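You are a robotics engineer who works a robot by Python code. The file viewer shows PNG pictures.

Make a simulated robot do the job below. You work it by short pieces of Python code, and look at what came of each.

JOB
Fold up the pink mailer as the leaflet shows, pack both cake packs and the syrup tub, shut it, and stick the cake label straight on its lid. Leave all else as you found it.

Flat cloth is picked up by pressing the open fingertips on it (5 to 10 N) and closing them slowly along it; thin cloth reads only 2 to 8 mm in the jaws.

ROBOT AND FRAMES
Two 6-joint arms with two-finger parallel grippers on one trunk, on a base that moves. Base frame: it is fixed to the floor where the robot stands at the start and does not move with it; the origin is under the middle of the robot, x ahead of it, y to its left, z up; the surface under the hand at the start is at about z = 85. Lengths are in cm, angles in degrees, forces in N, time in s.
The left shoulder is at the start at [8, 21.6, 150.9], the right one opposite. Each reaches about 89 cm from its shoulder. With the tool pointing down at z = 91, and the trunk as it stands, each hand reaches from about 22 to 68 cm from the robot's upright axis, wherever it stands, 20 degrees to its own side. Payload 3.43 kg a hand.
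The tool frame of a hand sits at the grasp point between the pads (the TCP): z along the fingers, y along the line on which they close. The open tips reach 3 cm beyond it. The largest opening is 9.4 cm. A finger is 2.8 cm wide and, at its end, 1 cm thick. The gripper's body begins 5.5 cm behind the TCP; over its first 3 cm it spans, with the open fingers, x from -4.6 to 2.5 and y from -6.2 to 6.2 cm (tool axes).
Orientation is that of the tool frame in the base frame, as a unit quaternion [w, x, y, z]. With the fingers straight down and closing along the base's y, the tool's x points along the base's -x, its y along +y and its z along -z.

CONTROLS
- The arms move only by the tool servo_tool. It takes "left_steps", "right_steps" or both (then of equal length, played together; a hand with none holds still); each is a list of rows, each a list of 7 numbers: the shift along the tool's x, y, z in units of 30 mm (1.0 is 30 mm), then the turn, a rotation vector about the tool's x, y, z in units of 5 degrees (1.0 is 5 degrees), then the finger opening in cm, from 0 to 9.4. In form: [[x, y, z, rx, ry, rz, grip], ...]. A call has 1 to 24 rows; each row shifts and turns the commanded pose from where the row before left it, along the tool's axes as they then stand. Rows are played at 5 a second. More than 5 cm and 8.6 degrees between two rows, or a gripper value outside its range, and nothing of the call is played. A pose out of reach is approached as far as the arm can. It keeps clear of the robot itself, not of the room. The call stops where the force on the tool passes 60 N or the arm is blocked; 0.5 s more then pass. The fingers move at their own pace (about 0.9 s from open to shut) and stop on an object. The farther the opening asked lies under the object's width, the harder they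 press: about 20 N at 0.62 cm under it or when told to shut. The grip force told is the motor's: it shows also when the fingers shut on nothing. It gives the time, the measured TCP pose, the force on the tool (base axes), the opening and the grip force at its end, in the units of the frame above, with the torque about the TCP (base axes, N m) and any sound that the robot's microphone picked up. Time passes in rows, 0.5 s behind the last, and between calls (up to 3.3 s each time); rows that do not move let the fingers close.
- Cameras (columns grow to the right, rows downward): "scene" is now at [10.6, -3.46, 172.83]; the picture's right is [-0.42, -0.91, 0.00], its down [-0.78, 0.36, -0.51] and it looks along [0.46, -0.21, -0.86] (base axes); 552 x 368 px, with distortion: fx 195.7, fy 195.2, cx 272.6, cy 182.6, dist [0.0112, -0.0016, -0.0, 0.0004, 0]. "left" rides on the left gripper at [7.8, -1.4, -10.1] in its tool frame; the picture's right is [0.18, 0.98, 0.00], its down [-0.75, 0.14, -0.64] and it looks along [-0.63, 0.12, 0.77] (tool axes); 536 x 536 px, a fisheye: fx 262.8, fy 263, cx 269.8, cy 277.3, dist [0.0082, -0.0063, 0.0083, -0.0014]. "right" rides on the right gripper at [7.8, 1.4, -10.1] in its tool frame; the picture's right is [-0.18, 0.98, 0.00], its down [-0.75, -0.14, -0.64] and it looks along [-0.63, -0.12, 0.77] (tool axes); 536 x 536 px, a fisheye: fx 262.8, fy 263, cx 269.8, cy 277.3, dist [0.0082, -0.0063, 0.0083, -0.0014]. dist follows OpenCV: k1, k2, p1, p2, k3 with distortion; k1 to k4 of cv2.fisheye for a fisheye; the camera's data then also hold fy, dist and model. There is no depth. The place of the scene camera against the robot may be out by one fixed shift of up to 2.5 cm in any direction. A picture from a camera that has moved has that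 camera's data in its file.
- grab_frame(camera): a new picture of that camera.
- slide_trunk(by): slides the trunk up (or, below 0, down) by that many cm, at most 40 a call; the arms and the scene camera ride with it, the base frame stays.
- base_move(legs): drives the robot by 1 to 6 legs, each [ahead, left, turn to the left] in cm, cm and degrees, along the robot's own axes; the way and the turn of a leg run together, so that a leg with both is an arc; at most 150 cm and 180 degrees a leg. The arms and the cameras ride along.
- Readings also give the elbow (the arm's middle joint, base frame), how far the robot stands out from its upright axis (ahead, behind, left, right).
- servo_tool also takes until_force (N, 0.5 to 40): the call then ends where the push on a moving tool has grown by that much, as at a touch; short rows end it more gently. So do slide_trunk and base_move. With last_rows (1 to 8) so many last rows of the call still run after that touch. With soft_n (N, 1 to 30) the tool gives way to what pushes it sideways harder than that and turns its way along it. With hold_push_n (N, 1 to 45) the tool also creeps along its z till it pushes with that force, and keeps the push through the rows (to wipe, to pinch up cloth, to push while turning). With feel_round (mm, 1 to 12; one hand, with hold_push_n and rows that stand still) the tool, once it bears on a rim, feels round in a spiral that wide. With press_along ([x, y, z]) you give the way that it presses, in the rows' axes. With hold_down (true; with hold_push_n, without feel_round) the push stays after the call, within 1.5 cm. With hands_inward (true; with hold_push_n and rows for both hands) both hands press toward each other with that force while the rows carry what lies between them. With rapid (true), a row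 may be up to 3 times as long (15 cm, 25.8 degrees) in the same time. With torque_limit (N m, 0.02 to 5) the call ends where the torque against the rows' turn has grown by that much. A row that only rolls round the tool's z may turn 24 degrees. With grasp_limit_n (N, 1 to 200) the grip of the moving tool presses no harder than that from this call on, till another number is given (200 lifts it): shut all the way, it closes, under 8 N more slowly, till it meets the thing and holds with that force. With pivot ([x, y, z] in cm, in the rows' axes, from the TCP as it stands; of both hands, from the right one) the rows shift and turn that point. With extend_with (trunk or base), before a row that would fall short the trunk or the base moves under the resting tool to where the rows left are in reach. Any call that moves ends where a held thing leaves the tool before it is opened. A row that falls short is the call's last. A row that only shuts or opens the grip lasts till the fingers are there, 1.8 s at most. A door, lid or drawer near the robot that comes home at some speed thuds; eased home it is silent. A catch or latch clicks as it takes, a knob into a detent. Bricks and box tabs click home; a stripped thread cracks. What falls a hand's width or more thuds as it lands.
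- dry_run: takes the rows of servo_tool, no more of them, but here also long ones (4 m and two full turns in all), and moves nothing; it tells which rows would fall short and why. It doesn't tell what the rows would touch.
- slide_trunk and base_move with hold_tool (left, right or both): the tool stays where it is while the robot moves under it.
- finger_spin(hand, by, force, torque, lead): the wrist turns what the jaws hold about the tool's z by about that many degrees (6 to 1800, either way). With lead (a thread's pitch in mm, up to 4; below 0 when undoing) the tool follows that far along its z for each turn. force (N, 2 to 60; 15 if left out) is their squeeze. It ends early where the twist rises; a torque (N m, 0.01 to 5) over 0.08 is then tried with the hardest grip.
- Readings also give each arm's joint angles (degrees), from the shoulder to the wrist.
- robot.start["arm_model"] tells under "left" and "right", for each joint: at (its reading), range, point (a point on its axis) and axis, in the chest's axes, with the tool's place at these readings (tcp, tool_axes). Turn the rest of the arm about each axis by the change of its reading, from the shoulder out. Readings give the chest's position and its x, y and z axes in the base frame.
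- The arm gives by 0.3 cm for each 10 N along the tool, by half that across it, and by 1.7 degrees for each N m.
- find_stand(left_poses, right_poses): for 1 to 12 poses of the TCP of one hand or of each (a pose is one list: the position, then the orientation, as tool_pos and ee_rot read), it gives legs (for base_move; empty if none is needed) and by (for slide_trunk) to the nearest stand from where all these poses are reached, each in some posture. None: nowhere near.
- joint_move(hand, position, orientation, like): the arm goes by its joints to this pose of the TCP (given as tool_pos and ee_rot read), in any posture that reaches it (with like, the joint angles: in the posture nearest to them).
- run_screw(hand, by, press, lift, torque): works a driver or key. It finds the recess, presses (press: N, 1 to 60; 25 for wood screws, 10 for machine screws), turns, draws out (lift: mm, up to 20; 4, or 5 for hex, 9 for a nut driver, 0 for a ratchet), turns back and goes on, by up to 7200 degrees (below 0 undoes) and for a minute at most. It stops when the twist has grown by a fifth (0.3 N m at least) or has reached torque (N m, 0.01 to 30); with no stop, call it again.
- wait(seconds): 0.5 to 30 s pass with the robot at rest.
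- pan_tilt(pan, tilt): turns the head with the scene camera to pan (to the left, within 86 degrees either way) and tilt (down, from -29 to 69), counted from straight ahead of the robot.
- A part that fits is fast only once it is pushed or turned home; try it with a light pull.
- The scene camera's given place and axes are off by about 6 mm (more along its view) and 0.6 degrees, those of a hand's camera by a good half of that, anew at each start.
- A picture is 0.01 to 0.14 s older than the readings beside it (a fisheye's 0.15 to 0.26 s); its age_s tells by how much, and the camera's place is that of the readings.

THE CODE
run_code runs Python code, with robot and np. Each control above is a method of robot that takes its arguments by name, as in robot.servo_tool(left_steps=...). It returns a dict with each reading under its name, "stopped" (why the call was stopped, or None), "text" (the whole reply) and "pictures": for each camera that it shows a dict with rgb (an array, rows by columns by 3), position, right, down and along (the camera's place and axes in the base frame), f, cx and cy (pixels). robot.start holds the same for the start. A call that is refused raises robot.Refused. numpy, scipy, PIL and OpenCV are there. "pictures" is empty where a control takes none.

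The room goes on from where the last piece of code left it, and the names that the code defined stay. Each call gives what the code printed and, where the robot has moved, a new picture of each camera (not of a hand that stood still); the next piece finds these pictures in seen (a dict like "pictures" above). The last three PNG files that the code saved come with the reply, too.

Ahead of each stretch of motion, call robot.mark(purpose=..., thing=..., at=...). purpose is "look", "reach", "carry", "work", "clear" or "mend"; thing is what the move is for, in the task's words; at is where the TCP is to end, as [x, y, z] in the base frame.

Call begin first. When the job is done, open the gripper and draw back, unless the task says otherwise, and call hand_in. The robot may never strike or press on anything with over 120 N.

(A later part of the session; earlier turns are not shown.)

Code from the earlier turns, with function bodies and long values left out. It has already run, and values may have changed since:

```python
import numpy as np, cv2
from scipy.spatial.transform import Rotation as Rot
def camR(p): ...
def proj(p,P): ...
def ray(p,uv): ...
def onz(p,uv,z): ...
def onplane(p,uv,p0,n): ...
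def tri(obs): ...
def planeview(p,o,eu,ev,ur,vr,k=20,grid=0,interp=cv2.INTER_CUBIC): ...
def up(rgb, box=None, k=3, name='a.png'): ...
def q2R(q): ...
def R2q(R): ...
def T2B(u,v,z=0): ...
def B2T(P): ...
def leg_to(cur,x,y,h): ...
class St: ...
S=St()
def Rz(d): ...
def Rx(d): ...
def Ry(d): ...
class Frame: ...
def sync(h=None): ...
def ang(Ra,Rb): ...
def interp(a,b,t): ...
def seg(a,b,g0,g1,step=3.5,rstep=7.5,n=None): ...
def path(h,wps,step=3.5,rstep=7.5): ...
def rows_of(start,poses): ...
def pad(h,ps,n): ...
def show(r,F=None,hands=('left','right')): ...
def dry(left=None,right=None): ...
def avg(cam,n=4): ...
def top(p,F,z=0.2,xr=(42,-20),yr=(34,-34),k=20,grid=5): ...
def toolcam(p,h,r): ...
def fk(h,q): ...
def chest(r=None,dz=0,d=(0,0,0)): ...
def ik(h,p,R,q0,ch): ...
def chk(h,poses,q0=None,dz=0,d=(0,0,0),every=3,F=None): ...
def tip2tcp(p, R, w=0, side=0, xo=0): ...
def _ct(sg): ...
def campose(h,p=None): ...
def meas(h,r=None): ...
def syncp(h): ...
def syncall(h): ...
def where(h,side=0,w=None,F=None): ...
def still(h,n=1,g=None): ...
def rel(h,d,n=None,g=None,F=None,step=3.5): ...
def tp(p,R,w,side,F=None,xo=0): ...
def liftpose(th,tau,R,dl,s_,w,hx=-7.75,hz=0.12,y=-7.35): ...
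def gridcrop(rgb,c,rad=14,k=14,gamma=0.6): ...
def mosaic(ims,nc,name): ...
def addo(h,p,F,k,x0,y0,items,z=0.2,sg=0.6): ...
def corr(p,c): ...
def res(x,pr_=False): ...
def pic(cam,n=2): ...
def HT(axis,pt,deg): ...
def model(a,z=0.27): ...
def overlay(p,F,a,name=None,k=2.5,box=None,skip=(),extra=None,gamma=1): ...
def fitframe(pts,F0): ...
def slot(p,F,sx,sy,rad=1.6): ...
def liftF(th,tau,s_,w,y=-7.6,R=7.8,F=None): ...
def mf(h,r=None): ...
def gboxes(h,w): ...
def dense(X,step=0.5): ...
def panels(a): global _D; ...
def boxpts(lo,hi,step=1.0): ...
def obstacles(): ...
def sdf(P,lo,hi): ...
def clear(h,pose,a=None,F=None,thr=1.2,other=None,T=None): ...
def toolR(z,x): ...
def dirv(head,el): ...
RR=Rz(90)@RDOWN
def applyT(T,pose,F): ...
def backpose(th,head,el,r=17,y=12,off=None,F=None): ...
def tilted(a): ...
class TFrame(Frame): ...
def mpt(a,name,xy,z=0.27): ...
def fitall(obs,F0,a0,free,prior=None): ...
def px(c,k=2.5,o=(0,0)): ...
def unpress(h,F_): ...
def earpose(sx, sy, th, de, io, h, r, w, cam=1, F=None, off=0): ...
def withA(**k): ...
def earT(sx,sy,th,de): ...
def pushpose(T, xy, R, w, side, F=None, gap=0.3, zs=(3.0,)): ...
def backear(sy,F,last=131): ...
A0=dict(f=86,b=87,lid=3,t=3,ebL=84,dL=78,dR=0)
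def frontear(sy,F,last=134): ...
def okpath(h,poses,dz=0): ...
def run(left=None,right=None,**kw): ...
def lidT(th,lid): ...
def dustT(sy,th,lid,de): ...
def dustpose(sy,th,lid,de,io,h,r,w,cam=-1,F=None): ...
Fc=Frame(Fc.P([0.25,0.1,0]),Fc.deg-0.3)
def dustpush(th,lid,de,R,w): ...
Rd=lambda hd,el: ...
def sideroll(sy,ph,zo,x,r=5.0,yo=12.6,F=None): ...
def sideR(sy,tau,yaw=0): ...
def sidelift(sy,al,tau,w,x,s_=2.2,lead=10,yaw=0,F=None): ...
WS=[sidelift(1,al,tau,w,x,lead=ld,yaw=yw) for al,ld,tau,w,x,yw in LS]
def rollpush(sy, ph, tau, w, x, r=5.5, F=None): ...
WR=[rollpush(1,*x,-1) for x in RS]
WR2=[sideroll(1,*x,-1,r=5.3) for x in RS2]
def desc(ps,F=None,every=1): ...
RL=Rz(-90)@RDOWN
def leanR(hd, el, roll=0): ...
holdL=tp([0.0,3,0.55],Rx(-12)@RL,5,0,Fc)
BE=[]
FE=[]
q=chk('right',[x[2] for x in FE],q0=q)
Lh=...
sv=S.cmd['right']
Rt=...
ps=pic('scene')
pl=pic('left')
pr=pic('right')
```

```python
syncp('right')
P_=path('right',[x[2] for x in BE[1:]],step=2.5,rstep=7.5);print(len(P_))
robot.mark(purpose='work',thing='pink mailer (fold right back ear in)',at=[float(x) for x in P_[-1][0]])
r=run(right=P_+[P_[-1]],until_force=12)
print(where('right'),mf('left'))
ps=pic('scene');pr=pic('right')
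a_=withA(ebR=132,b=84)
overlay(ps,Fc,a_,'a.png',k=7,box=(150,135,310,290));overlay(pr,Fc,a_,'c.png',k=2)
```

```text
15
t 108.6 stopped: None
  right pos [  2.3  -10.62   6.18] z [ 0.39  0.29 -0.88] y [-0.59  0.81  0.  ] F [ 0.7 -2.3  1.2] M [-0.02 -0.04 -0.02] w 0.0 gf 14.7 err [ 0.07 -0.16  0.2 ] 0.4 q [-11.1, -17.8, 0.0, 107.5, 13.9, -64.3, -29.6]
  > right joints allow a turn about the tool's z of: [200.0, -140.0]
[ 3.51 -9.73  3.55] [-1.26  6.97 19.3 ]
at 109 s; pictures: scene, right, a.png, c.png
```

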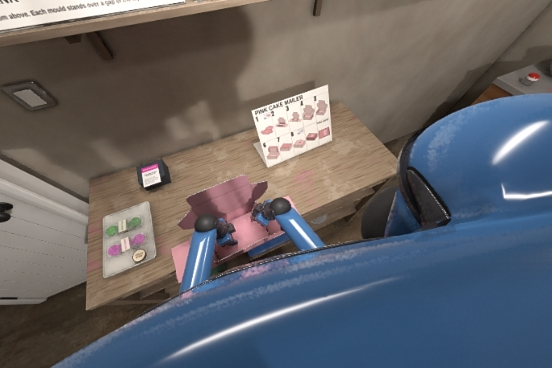

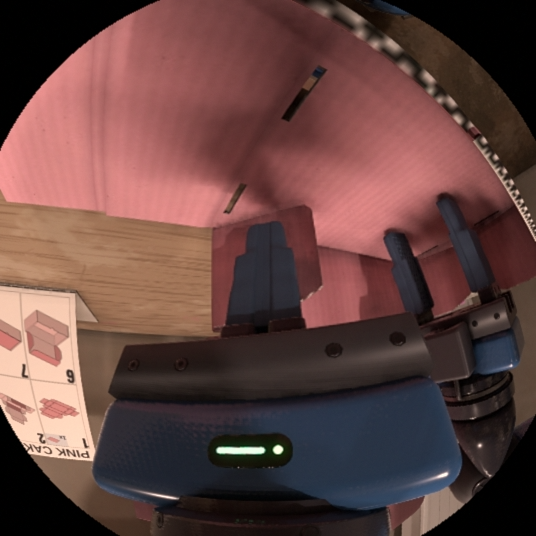

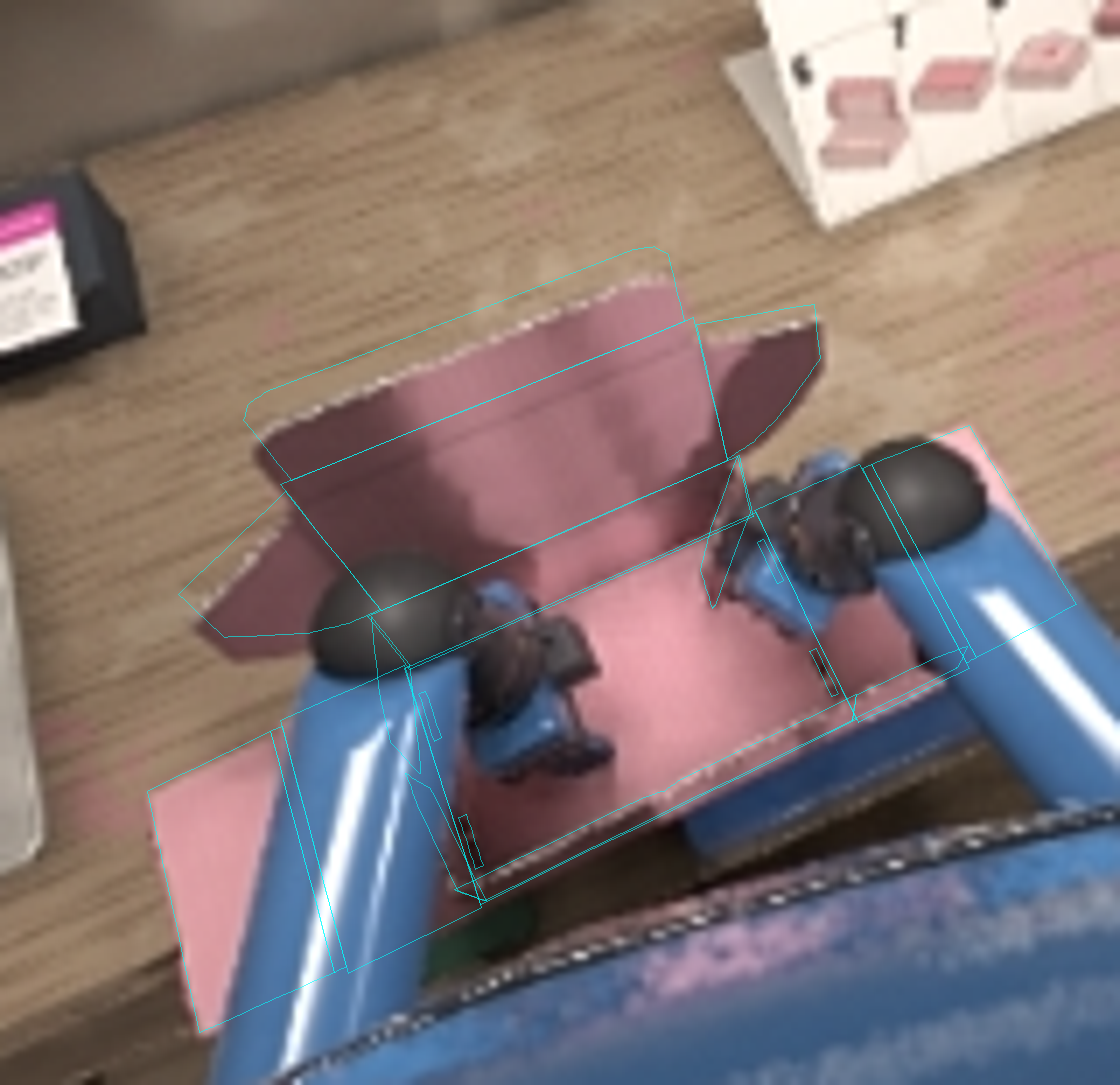

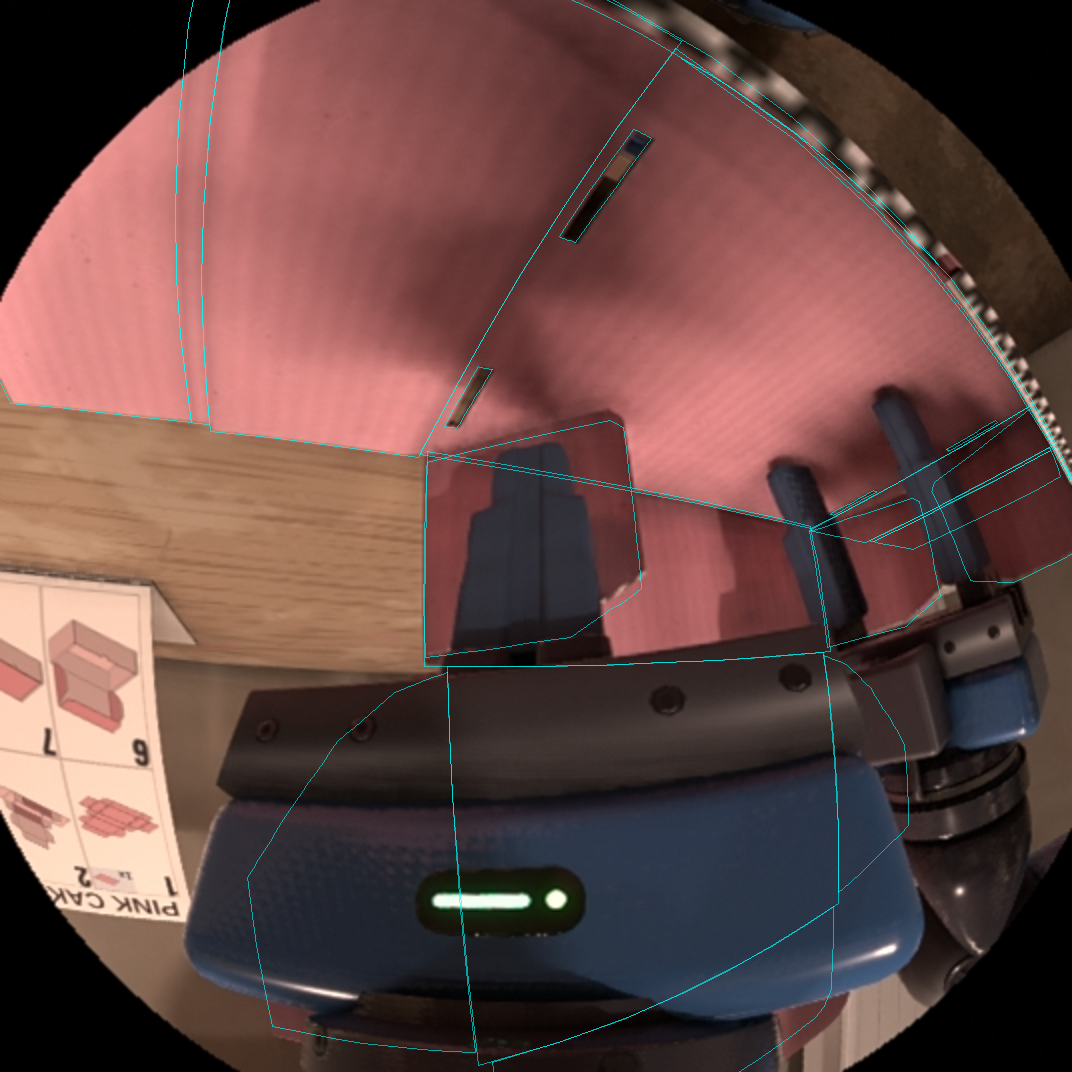

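```python
FE=[]
for th,de,yaw,tau,h,r in [(85,-12,0,30,3.4,5.8),(88,2,0,30,3.4,5.8),(91,16,0,30,3.4,5.7),(91,32,0,30,3.4,5.6),(91,48,0,30,3.4,5.5),(91,64,0,30,3.4,5.3),(89,80,0,30,3.4,5.0),(88,96,0,30,3.4,5.0),(87,110,0,30,3.4,5.1),(87,123,0,30,3.4,5.3),(87,135,0,30,3.4,5.5)]:
    p=pushpose(earT(-1,-1,th,de),(-(7.8+h),-(11.95+r)),sideR(-1,tau,yaw),0,0,Fc);FE.append((th,de,p))
Ra=S.cmd['right'][1];Rb=FE[0][2][1]
def mixR(Ra,Rb,t): return Ra@Rot.from_rotvec(Rot.from_matrix(Ra.T@Rb).as_rotvec()*t).as_matrix()
def tpb(tip,Rb_,w,F=None): F=F or Fc; return (F.P(tip)-3*Rb_[:,2],Rb_,w)
T1=path('right',[tpb([1.6,-13,6],mixR(Ra,Rb,0.12),0)+(2,),tpb([-1.5,-17.5,8.5],mixR(Ra,Rb,0.45),0)+(2,),tpb([-7.8,-21.2,8.5],mixR(Ra,Rb,0.85),0)+(3,),tpb([-11.2,-20,5.8],Rb,0)+(2,),FE[0][2]])
for i,p in enumerate(T1): print(i,Fc.inv(p[0]+3*p[1][:,2]).round(1),clear('right',p,withA(ebR=82 if i else 105,b=88),Fc,1.5))
q=chk('right',T1+[x[2] for x in FE])
```

```text
0 [  2.5 -11.3   4.7] ['ebR:f+ -0.6']
1 [  1.6 -13.    6. ] ['ebR:f+ -0.6']
2 [  0.  -15.3   7.2] ['ebR:f+ 1.4']
3 [ -1.5 -17.5   8.5] []
4 [ -3.6 -18.7   8.5] []
5 [ -5.7 -20.    8.5] []
6 [ -7.8 -21.2   8.5] []
7 [ -9.5 -20.6   7.1] ['efR:f+ 1.3']
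8 [-11.2 -20.    5.8] ['efR:f+ 1.3']
9 [-11.1 -18.6   4.7] ['efR:f+ 1.2']
10 [-11.1 -17.1   3.7] ['efR:f+u 1.1']
0 [ -7. -19. 111.  16. -68. -31.] e0.00 mg36 dq4 elb [-38. -22.  28.] wr [ -6. -18.  25.] 
3 [ 12. -19. 118.  23. -92. -30.] e0.00 mg23 dq9 elb [-37. -19.  28.] wr [ -6. -26.  30.] 
6 [  28.  -19.  118.   26. -108.  -28.] e0.00 mg7 dq6 elb [-37. -16.  28.] wr [ -9. -32.  29.] 
9 [  27.  -23.  113.   27. -103.  -25.] e0.00 mg12 dq4 elb [-39. -15.  29.] wr [-11. -30.  25.] 
12 [  23.  -21.  109.   28. -100.  -22.] e0.00 mg15 dq3 elb [-38. -17.  29.] wr [ -9. -30.  24.] 
15 [ 17. -16. 104.  29. -98. -16.] e0.00 mg17 dq3 elb [-35. -19.  28.] wr [ -5. -28.  23.] 
18 [  7. -12. 102.  30. -93.  -7.] e0.00 mg22 dq4 elb [-34. -20.  28.] wr [ -2. -24.  24.] 
21 [ -1. -13. 103.  30. -90.  -1.] e0.00 mg25 dq2 elb [-34. -21.  28.] wr [ -2. -21.  24.]
at 109 s; pictures: none, as the robot has not moved
```

```python
robot.mark(purpose='reach',thing='pink mailer (right front ear)',at=[float(x) for x in T1[-1][0]])
r=run(right=T1,quiet=True)
P_=path('right',[x[2] for x in FE[1:]],step=2.5,rstep=7.5);print(len(P_),where('right'))
robot.mark(purpose='work',thing='pink mailer (fold right front ear in)',at=[float(x) for x in P_[-1][0]])
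r=run(right=P_+[P_[-1]],until_force=12)
print(where('right'),mf('left'))
ps=pic('scene');pr=pic('right')
a_=withA(ebR=81,b=87,efR=133,f=87)
overlay(ps,Fc,a_,'a.png',k=7,box=(150,135,310,290));overlay(pr,Fc,a_,'c.png',k=2)
```

```text
12 [ -7.75 -21.04   8.51]
t 113.3 stopped: stopped in row 2 (right hand): the force on the tool changed by as much as was asked; the commanded pose now lies on the row's line, as far along as the tool got
  right pos [ -8.72 -21.15   8.7 ] z [ 0.02  0.48 -0.88] y [-0.05  0.88  0.48] F [ 0.1 -0.5  1.8] M [ 0.   -0.01  0.  ] w 0.0 gf 13.9 err [ -6.24 -10.52   2.83] 3.3 q [25.9, -20.4, 0.0, 113.9, 27.0, -104.5, -25.1]
  > right joints allow a turn about the tool's z of: [190.0, -140.0]
  > stopped in row 2 (right hand): the force on the tool changed by as much as was asked; the commanded pose now lies on the row's line, as far along as the tool got
[ -8.59 -19.64   5.97] [-0.94  6.24 21.  ]
at 113 s; pictures: scene, right, a.png, c.png
```

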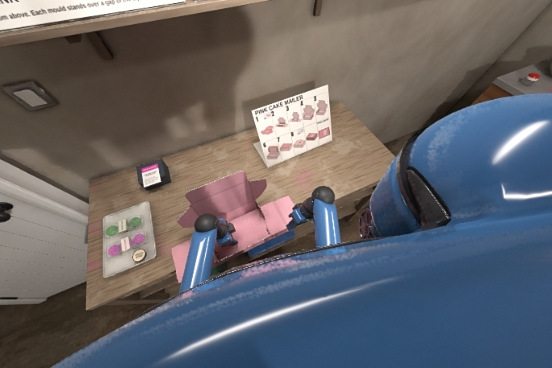

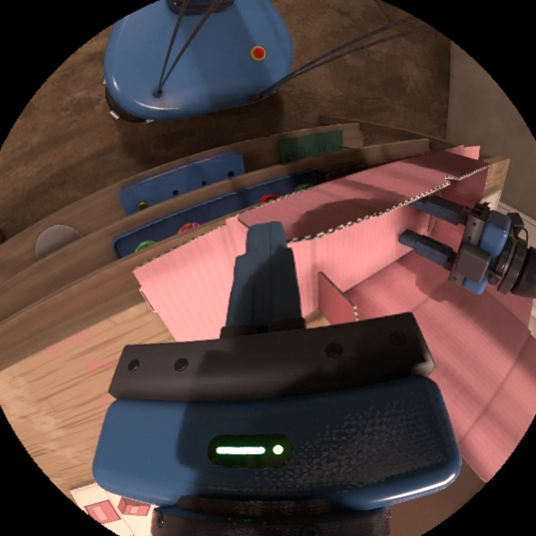

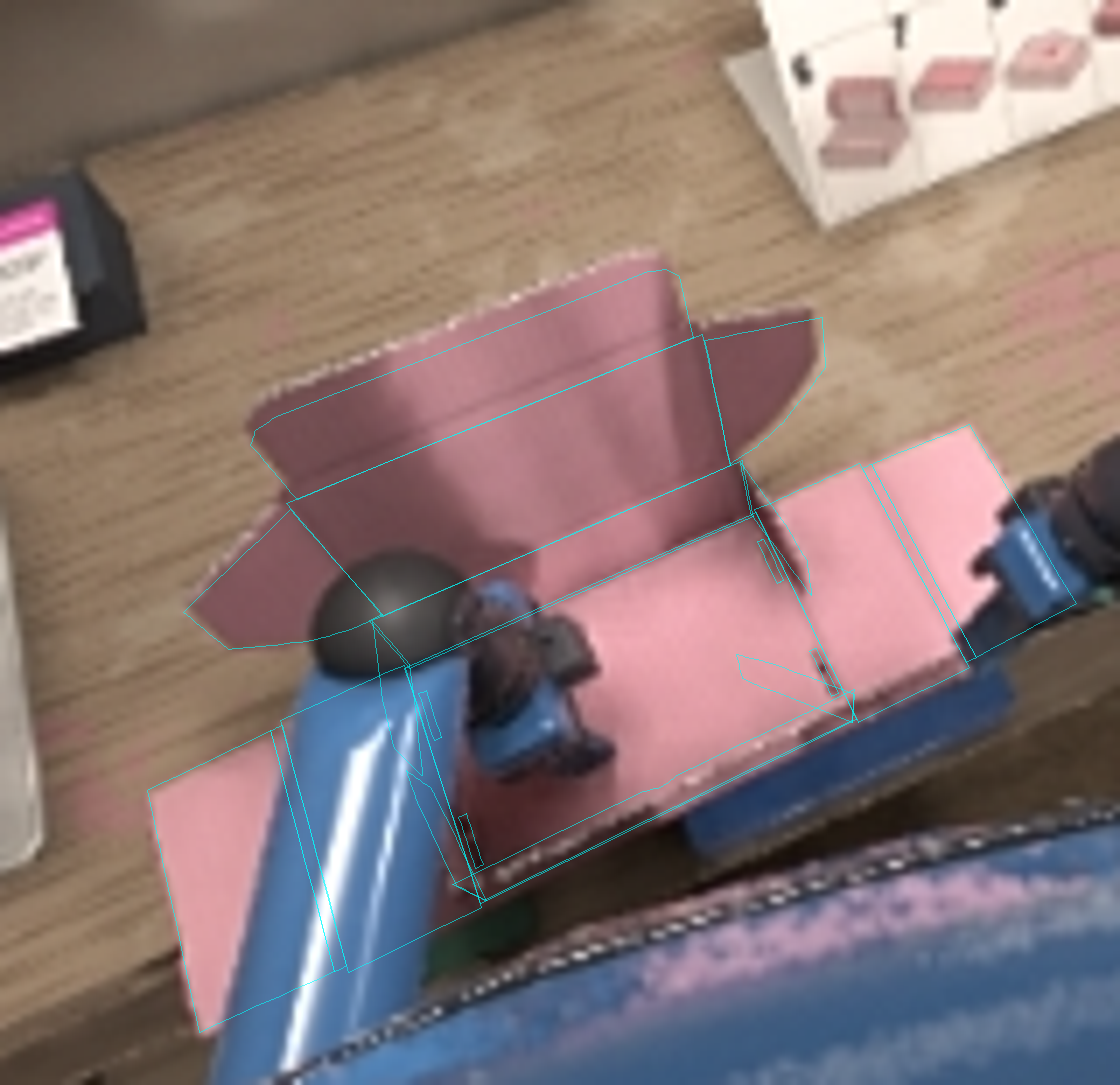

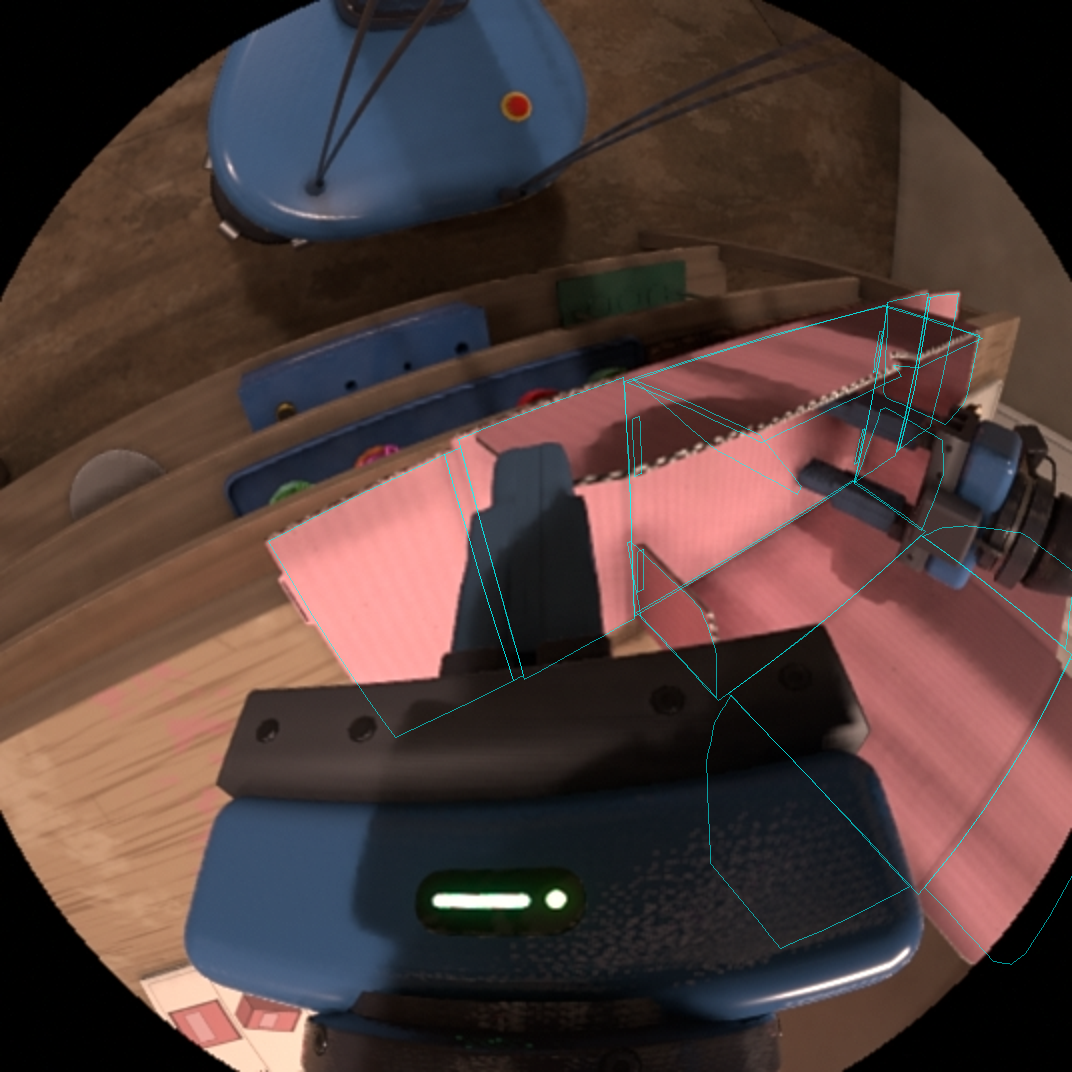

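```python
print(S.log[-2]['text']);print(S.log[-1]['text'])
```

```text
time: 111.1
left_tool_pos: [23.06, -42.99, 88.46]
left_ee_rot: [0.054, 0.831, 0.547, -0.082]
left_ft_force: [1.1, 7.2, 22.3]
left_still pressing with: 22
left_moment: [0.29, -0.15, -0.02]
left_width: 4.91
left_gripper_force: 0.0
left_joint angles: [-26.0, -5.3, 0.0, 95.2, 10.2, -84.9, -63.2]
left_elbow: [4.34, -14.9, 112.39]
right_tool_pos: [5.36, -64.09, 96.28]
right_ee_rot: [0.084, 0.151, 0.959, 0.224]
right_ft_force: [-0.3, 0.3, 0.3]
right_moment: [0.0, 0.02, -0.04]
right_width: 0.0
right_gripper_force: 14.6
right_joint angles: [27.8, -19.2, 0.0, 117.8, 26.7, -108.2, -28.1]
right_elbow: [-18.77, -47.42, 113.39]
right hand out of reach, approached as far as the arm can: row 8 (row 8: the arm would meet the robot's body; short by 1.9 cm and 3.0 degrees)
right joints allow a turn about the tool's z of: [200.0, -140.0]
trunk travel left (down, up): [-81.8, 2.2]
robot x, y, heading: [-11.52, -31.28, -24.3]
stands out: [41.8, 38.4, 34.5, 38.6]
chest position: [-12.15, -30.94, 148.72]
chest axes: [[0.9102, -0.4143, 0.0017], [0.4143, 0.9102, -0.0007], [-0.0012, 0.0013, 1.0]]
head pan, tilt: [-24.5, 59.3]
time: 113.3
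left_tool_pos: [23.05, -42.99, 88.46]
left_ee_rot: [0.055, 0.831, 0.547, -0.083]
left_ft_force: [1.6, 6.1, 21.0]
left_still pressing with: 22
left_moment: [0.34, -0.16, -0.03]
left_width: 4.91
left_gripper_force: 0.0
left_joint angles: [-26.0, -5.3, 0.0, 95.2, 10.3, -84.9, -63.3]
left_elbow: [4.34, -14.9, 112.39]
right_tool_pos: [5.09, -62.56, 93.7]
right_ee_rot: [0.067, 0.175, 0.952, 0.24]
right_ft_force: [-0.1, -0.5, 1.8]
right_moment: [0.0, -0.01, 0.0]
right_width: 0.0
right_gripper_force: 13.9
right_joint angles: [25.9, -20.4, 0.0, 113.9, 27.0, -104.5, -25.1]
right_elbow: [-19.55, -46.74, 113.71]
right joints allow a turn about the tool's z of: [190.0, -140.0]
trunk travel left (down, up): [-81.9, 2.1]
robot x, y, heading: [-11.52, -31.28, -24.3]
stands out: [41.8, 38.4, 34.5, 37.8]
chest position: [-12.16, -30.96, 148.71]
chest axes: [[0.9102, -0.4142, 0.0017], [0.4142, 0.9102, -0.0005], [-0.0013, 0.0012, 1.0]]
head pan, tilt: [-24.5, 59.3]
stopped in row 2 (right hand): the force on the tool changed by as much as was asked; the commanded pose now lies on the row's line, as far along as the tool got
at 113 s; pictures: none, as the robot has not moved
```

```python
def dry(left=None,right=None,show=True):
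    ps={h:p for h,p in (('left',left),('right',right)) if p is not None}
    n=max(len(p) for p in ps.values());ps={h:pad(h,p,n) for h,p in ps.items()}
    if n>24:
        idx=np.unique(np.round(np.linspace(0,n-1,24)).astype(int));ps={h:[p[i] for i in idx] for h,p in ps.items()}
    r=robot.dry_run(**{h+'_steps':rows_of(S.cmd[h],p) for h,p in ps.items()})
    if show: print(r['text'])
    return r['text']
syncall('right');desc([S.cmd['right']+(0,)])
t=dry(right=still('right',1))
FE_=[x[2] for x in FE]
t=dry(right=[tp([-10.8,-20,6],sideR(-1,30),0,0,Fc)]+FE_)
for yaw,tau in ((-10,30),(-20,30),(10,30),(0,20),(0,40),(-20,40)):
    W=[pushpose(earT(-1,-1,th,de),(-(7.8+3.4),-(11.95+5.8)),sideR(-1,tau,yaw),0,0,Fc) for th,de in ((85,-10),(88,2),(91,16),(91,32),(91,48))]
    print(yaw,tau);t=dry(right=[tp([-10.6,-19.8,6],sideR(-1,tau,yaw),0,0,Fc)]+W);chk('right',W,every=9)
```

```text
0 tip [ -8.6 -19.6   6. ] z [ 0.03  0.48 -0.88] x [-1.   -0.03 -0.05] w 0
every row is in reach
right hand would fall short: row 1 (row 1: the arm would meet the robot's body; short by 1.9 cm and 3.0 degrees; another posture of the arm reaches the last pose; with extend_with the robot looks for a place from which the rows are in reach)
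-10 30
every row is in reach
0 [  21.  -21.  110.   26. -104.  -29.] e0.00 mg11 dq5 elb [-38. -17.  29.] wr [ -9. -29.  24.] 
4 [  16.  -12.  101.   27. -102.  -24.] e0.00 mg13 dq3 elb [-33. -20.  28.] wr [ -3. -29.  23.] 
-20 30
every row is in reach
0 [  18.  -18.  108.   24. -108.  -35.] e0.00 mg7 dq10 elb [-37. -18.  28.] wr [ -7. -28.  24.] 
4 [  14.   -9.   98.   25. -106.  -31.] e0.00 mg9 dq2 elb [-31. -20.  27.] wr [ -1. -28.  23.] 
10 30
right hand would fall short: row 1, 2, 3, 4 (row 1: the arm would meet the robot's body; short by 2.1 cm and 11.0 degrees; another posture of the arm reaches the last pose; with extend_with the robot looks for a place from which the rows are in reach)
0 [ 26. -26. 112.  29. -95. -17.] e0.00 mg20 dq10 elb [-41. -15.  30.] wr [-13. -29.  24.] 
4 [ 18. -19. 107.  30. -93.  -9.] e0.00 mg22 dq3 elb [-37. -18.  28.] wr [ -7. -28.  23.] 
0 20
every row is in reach
0 [ 13. -26. 116.  19. -94. -13.] e0.00 mg21 dq13 elb [-42. -18.  30.] wr [-11. -25.  26.] 
4 [  9. -17. 109.  20. -95.  -9.] e0.00 mg20 dq3 elb [-36. -19.  28.] wr [ -5. -25.  25.] 
0 40
right hand would fall short: row 1, 2, 3 (row 1: the arm would meet the robot's body; short by 1.9 cm and 11.0 degrees; another posture of the arm reaches the last pose; with extend_with the robot looks for a place from which the rows are in reach)
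0 [  31.  -20.  105.   34. -105.  -29.] e0.00 mg10 dq9 elb [-37. -16.  28.] wr [-11. -32.  22.] 
4 [  24.  -13.   97.   37. -101.  -23.] e0.00 mg14 dq3 elb [-33. -19.  28.] wr [ -5. -32.  21.] 
-20 40
right hand would fall short: row 1 (row 1: joint 5 at its end (1 is at the shoulder); short by 0.5 cm and 7.0 degrees; another posture of the arm reaches the last pose; with extend_with the robot looks for a place from which the rows are in reach)
0 [  24.  -14.  101.   30. -114.  -39.] e0.00 mg1 dq14 elb [-34. -18.  28.] wr [ -6. -32.  22.] BAD
1 [  23.  -12.   99.   30. -114.  -39.] e0.00 mg1 dq2 elb [-33. -19.  28.] wr [ -4. -32.  22.] BAD
2 [  22.   -9.   96.   31. -113.  -38.] e0.00 mg2 dq3 elb [-32. -20.  27.] wr [ -3. -32.  22.] BAD
4 [  19.   -5.   90.   32. -110.  -35.] e0.00 mg5 dq2 elb [-29. -21.  27.] wr [  0. -31.  21.]
at 113 s; pictures: scene
```

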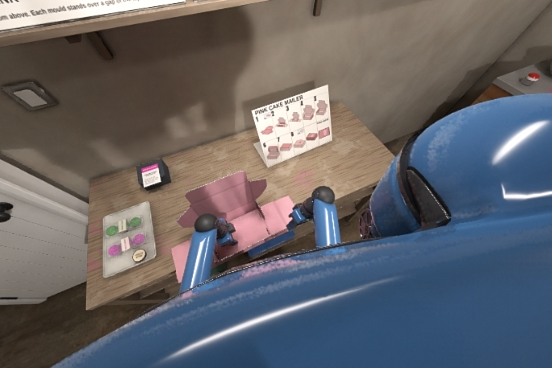

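```python
M_=np.diag([1.,-1,1])
def mir(p,F=None):
    F=F or Fc;return (F.P(M_@F.inv(p[0])),F.R@M_@F.R.T@p[1]@M_,p[2])
WSr=[mir(p) for p in WS];WRr=[mir(p) for p in WR];WR2r=[mir(p) for p in WR2]
q=chk('right',WSr+WRr+WR2r,every=1)
t=dry(right=[tp([-7,-29,2],sideR(-1,25),0,0,Fc)]+WSr+WRr+WR2r)
```

```text
0 [ 50.  -9.  80.  35. -91. -32.] e0.00 mg24 dq34 elb [-31. -19.  27.] wr [-13. -41.  13.] BAD
1 [ 50. -10.  85.  35. -94. -30.] e0.00 mg21 dq5 elb [-31. -18.  27.] wr [-13. -41.  16.] 
2 [ 50. -12.  93.  36. -99. -26.] e0.00 mg16 dq8 elb [-32. -17.  28.] wr [-13. -41.  19.] 
3 [  48.  -14.  100.   37. -102.  -21.] e0.00 mg13 dq7 elb [-33. -17.  28.] wr [-12. -40.  22.] 
4 [  42.  -15.  107.   36. -104.  -15.] e0.00 mg11 dq6 elb [-34. -17.  28.] wr [-10. -39.  25.] 
5 [  37.  -15.  111.   34. -106.  -11.] e0.00 mg9 dq5 elb [-34. -17.  28.] wr [ -9. -37.  28.] 
6 [  31.  -14.  114.   32. -107.   -8.] e0.00 mg8 dq6 elb [-34. -18.  28.] wr [ -7. -35.  30.] 
7 [  25.  -12.  116.   31. -108.   -5.] e0.00 mg7 dq6 elb [-33. -19.  28.] wr [ -5. -33.  31.] 
8 [  19.  -11.  116.   31. -109.   -4.] e0.00 mg6 dq6 elb [-33. -19.  27.] wr [ -3. -30.  32.] 
9 [  13.  -11.  116.   31. -109.   -2.] e0.00 mg6 dq6 elb [-33. -20.  27.] wr [ -2. -27.  32.] 
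10 [   9.  -10.  115.   31. -108.   -1.] e0.00 mg7 dq4 elb [-32. -20.  27.] wr [ -1. -26.  32.] 
11 [   7.  -11.  113.   32. -105.   -0.] e0.00 mg10 dq3 elb [-32. -20.  27.] wr [ -1. -25.  31.] 
12 [   5.  -11.  112.   33. -102.    1.] e0.00 mg13 dq3 elb [-33. -20.  27.] wr [ -1. -24.  30.] 
13 [  3. -11. 109.  33. -99.   1.] e0.00 mg16 dq3 elb [-33. -20.  27.] wr [ -1. -23.  28.] 
14 [  2. -11. 108.  33. -97.   1.] e0.00 mg18 dq2 elb [-33. -20.  27.] wr [ -1. -22.  27.] 
15 [ -1. -11. 108.  29. -96.   3.] e0.00 mg19 dq4 elb [-33. -21.  27.] wr [ -1. -21.  27.] 
16 [ -3. -11. 107.  25. -95.   5.] e0.00 mg20 dq4 elb [-33. -21.  27.] wr [ -1. -20.  27.] 
17 [ -6. -11. 107.  20. -94.   7.] e0.00 mg21 dq5 elb [-33. -21.  27.] wr [ -1. -18.  27.] 
18 [-10. -11. 106.  14. -93.  10.] e0.00 mg22 dq6 elb [-33. -21.  27.] wr [ -1. -16.  27.] 
19 [-15. -10. 106.   7. -94.  14.] e0.00 mg21 dq7 elb [-32. -21.  27.] wr [ -1. -14.  27.] 
20 [-20.  -9. 104.  -0. -96.  19.] e0.00 mg19 dq7 elb [-31. -21.  27.] wr [ -1. -11.  27.] 
21 [-23.  -8. 103.  -5. -97.  21.] e0.00 mg18 dq5 elb [-31. -21.  27.] wr [-1. -9. 26.] 
right hand would fall short: row 5, 6, 7, 8, 9, 10, 11, 12, 13, 14, 15, 16, 17, 18, 19, 20, 21, 22, 23 (row 5: the arm would meet the robot's body; short by 0.7 cm and 0.0 degrees; another posture of the arm reaches the last pose; with extend_with the robot looks for a place from which the rows are in reach)
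at 113 s; pictures: scene
```

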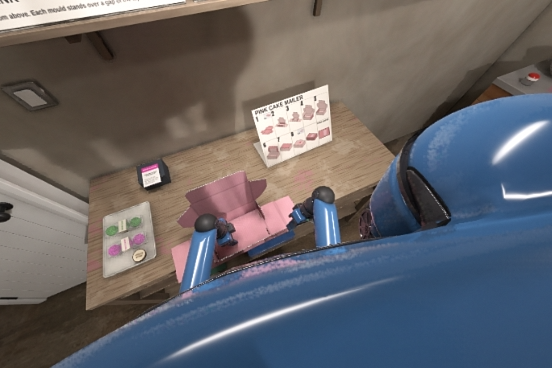

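```python
_run1=globals().get('_run1',run)
def run(left=None,right=None,nodry=False,**kw):
    if not nodry:
        t=dry(left,right,show=False)
        if 'every row is in reach' not in t: raise RuntimeError(t)
    r=_run1(left=left,right=right,**kw)
    if 'out of reach' in r['text']: show(r);raise RuntimeError('fell short')
    if r['stopped'] and kw.get('quiet'): show(r);raise RuntimeError('stopped')
    return r
FE=[]
for th,de,yaw,tau,h,r in [(85,-10,-4,23,3.4,5.8),(88,2,-4,23,3.4,5.8),(91,16,-4,24,3.4,5.7),(91,32,-2,25,3.4,5.6),(91,48,0,27,3.4,5.5),(91,64,0,29,3.4,5.3),(89,80,0,30,3.4,5.0),(88,96,0,30,3.4,5.0),(87,110,0,30,3.4,5.1),(87,123,0,30,3.4,5.3),(87,135,0,30,3.4,5.5)]:
    p=pushpose(earT(-1,-1,th,de),(-(7.8+h),-(11.95+r)),sideR(-1,tau,yaw),0,0,Fc);FE.append((th,de,p))
T2=path('right',[tp([-10.8,-20.3,6.5],sideR(-1,24,-4),0,0,Fc),FE[0][2]],step=2.5)
FE_=[x[2] for x in FE]
for i,p in enumerate(T2): print(i,Fc.inv(p[0]+3*p[1][:,2]).round(1),clear('right',p,withA(ebR=82,f=87),Fc,1.5))
t=dry(right=T2+FE_[1:])
def sidepaths(sy,F):
    L=[]
    for al,lead,tau,w,x,yaw in [(0,0,40,0,-6.3,24),(7,5,39,0,-6.2,21),(17,9,37,0,-5.4,13),(28,10,35,0,-4.3,7),(39,8,33,2,-3.2,3),(51,6,31,4,-2.2,0),(63,5,30,6,-1.5,0),(76,5,30,7,-1.2,0),(88,6,30,7,-1,0)]:
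        L.append((al,lead,sidelift(sy,al,tau,w,x,2.2,lead,yaw,F)))
    return L
SL=sidepaths(-1,Fc);n_='R'
for al,lead,p in SL: print(al,Fc.inv(p[0]+3*p[1][:,2]).round(1),clear('right',p,withA(ebR=82,efR=82,oR=al,iR=lead,b=85.5),Fc,1.5,other=holdL))
q=chk('right',[x[2] for x in SL],every=1)
t=dry(right=[tp([-7,-29,2],sideR(-1,25),0,0,Fc)]+[x[2] for x in SL]+WRr+WR2r)
```

```text
0 [-10.8 -20.3   6.5] ['efR:f+ 1.3']
1 [-10.8 -18.7   5.1] ['efR:f- 1.1']
2 [-10.9 -17.1   3.7] ['efR:f-u 1.1']
right hand would fall short: row 1 (row 1: the arm would meet the robot's body; short by 1.4 cm and 4.0 degrees; another posture of the arm reaches the last pose; with extend_with the robot looks for a place from which the rows are in reach)
0 [ -6.6 -27.8  -2.5] ['table:f+ 1.4', 'iR:f+ -0.1']
7 [ -6.5 -27.6   0.1] ['table:f+ 1.4', 'iR:f+ -0.0']
17 [ -5.6 -26.9   3.3] ['iR:f+ -0.0']
28 [ -4.4 -25.5   6.2] ['iR:f+ 0.1']
39 [ -3.3 -24.7   7.9] ['iR:f+ 0.1']
51 [ -2.2 -23.4   9.6] ['iR:f+ 0.1']
63 [ -1.5 -21.8  10.7] ['iR:f+ 0.2']
76 [ -1.2 -19.3  11.5] ['iR:f+ 0.2']
88 [ -1.  -16.3  11.9] ['iR:f+ 0.2']
0 [ 50. -10.  85.  35. -95. -31.] e0.00 mg20 dq29 elb [-31. -18.  27.] wr [-13. -42.  16.] BAD
1 [ 49. -11.  91.  34. -99. -29.] e0.00 mg16 dq6 elb [-32. -18.  27.] wr [-12. -41.  18.] 
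2 [  43.  -10.   97.   32. -106.  -27.] e0.00 mg9 dq6 elb [-31. -19.  27.] wr [ -9. -41.  22.] 
3 [  37.   -9.  102.   32. -110.  -24.] e0.00 mg5 dq6 elb [-31. -19.  27.] wr [ -6. -39.  25.] 
4 [  32.   -8.  105.   30. -112.  -22.] e0.00 mg3 dq4 elb [-31. -20.  27.] wr [ -4. -38.  28.] 
5 [  28.   -7.  108.   30. -114.  -19.] e0.00 mg1 dq5 elb [-30. -20.  27.] wr [ -2. -35.  30.] BAD
6 [  24.   -7.  111.   30. -114.  -15.] e0.00 mg1 dq4 elb [-30. -20.  27.] wr [ -1. -34.  31.] BAD
7 [  19.   -8.  113.   31. -113.  -10.] e0.00 mg2 dq5 elb [-31. -20.  27.] wr [ -1. -31.  32.] 
8 [  14.   -9.  115.   31. -111.   -5.] e0.00 mg4 dq6 elb [-32. -20.  27.] wr [ -1. -28.  32.] 
every row is in reach
at 113 s; pictures: scene
```

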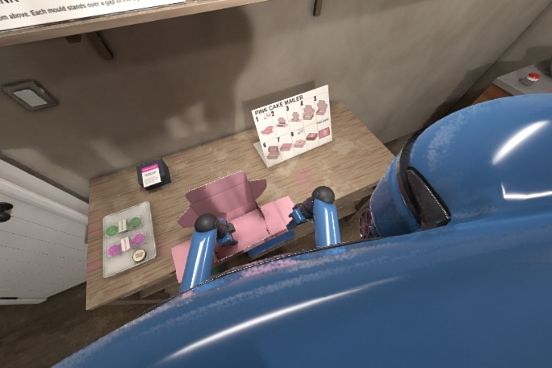

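```python
FE=[]
for th,de,yaw,tau,h,r in [(85,-9,-9,24,3.4,5.8),(88,2,-8,24,3.4,5.8),(91,16,-6,24,3.4,5.7),(91,32,-3,25,3.4,5.6),(91,48,0,27,3.4,5.5),(91,64,0,29,3.4,5.3),(89,80,0,30,3.4,5.0),(88,96,0,30,3.4,5.0),(87,110,0,30,3.4,5.1),(87,123,0,30,3.4,5.3),(87,135,0,30,3.4,5.5)]:
    p=pushpose(earT(-1,-1,th,de),(-(7.8+h),-(11.95+r)),sideR(-1,tau,yaw),0,0,Fc);FE.append((th,de,p))
T2=path('right',[tp([-10.5,-19.9,6.2],sideR(-1,25,-9),0,0,Fc),FE[0][2]],step=2.5)
FE_=[x[2] for x in FE]
for i,p in enumerate(T2): print(i,Fc.inv(p[0]+3*p[1][:,2]).round(1),clear('right',p,withA(ebR=82,f=87),Fc,1.5))
t=dry(right=T2+FE_[1:])
if 'every row' in t:
    robot.mark(purpose='work',thing='pink mailer (fold right front ear in)',at=[float(x) for x in FE_[-1][0]])
    P_=T2+FE_[1:]
    r=run(right=P_+[P_[-1]],until_force=12)
    print(where('right'),mf('left'))
    ps=pic('scene');pr=pic('right')
    a_=withA(ebR=82,b=85.5,efR=133,f=87)
    overlay(ps,Fc,a_,'a.png',k=7,box=(150,135,310,290));overlay(pr,Fc,a_,'c.png',k=2)
```

```text
0 [ -9.5 -19.8   6.1] ['efR:f+ -0.1']
1 [-10.5 -19.9   6.2] ['efR:f+ 0.9']
2 [-10.7 -18.5   5. ] ['efR:f- 0.8']
3 [-10.8 -17.2   3.7] ['efR:f-u 0.8']
every row is in reach
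t 122.1 stopped: None
  right pos [ -2.71 -10.73   5.93] z [-0.01  0.49 -0.87] y [-0.01  0.87  0.49] F [-0.  -1.2 -0.3] M [-0.04 -0.02  0.01] w 0.0 gf 14.3 err [-0.23 -0.09  0.06] 0.8 q [-0.8, -13.4, 0.0, 102.9, 29.5, -90.2, -0.8]
  > right joints allow a turn about the tool's z of: [170.0, -170.0]
[-2.57 -9.17  3.16] [-1.98  6.12 21.7 ]
at 122 s; pictures: scene, right, a.png, c.png
```

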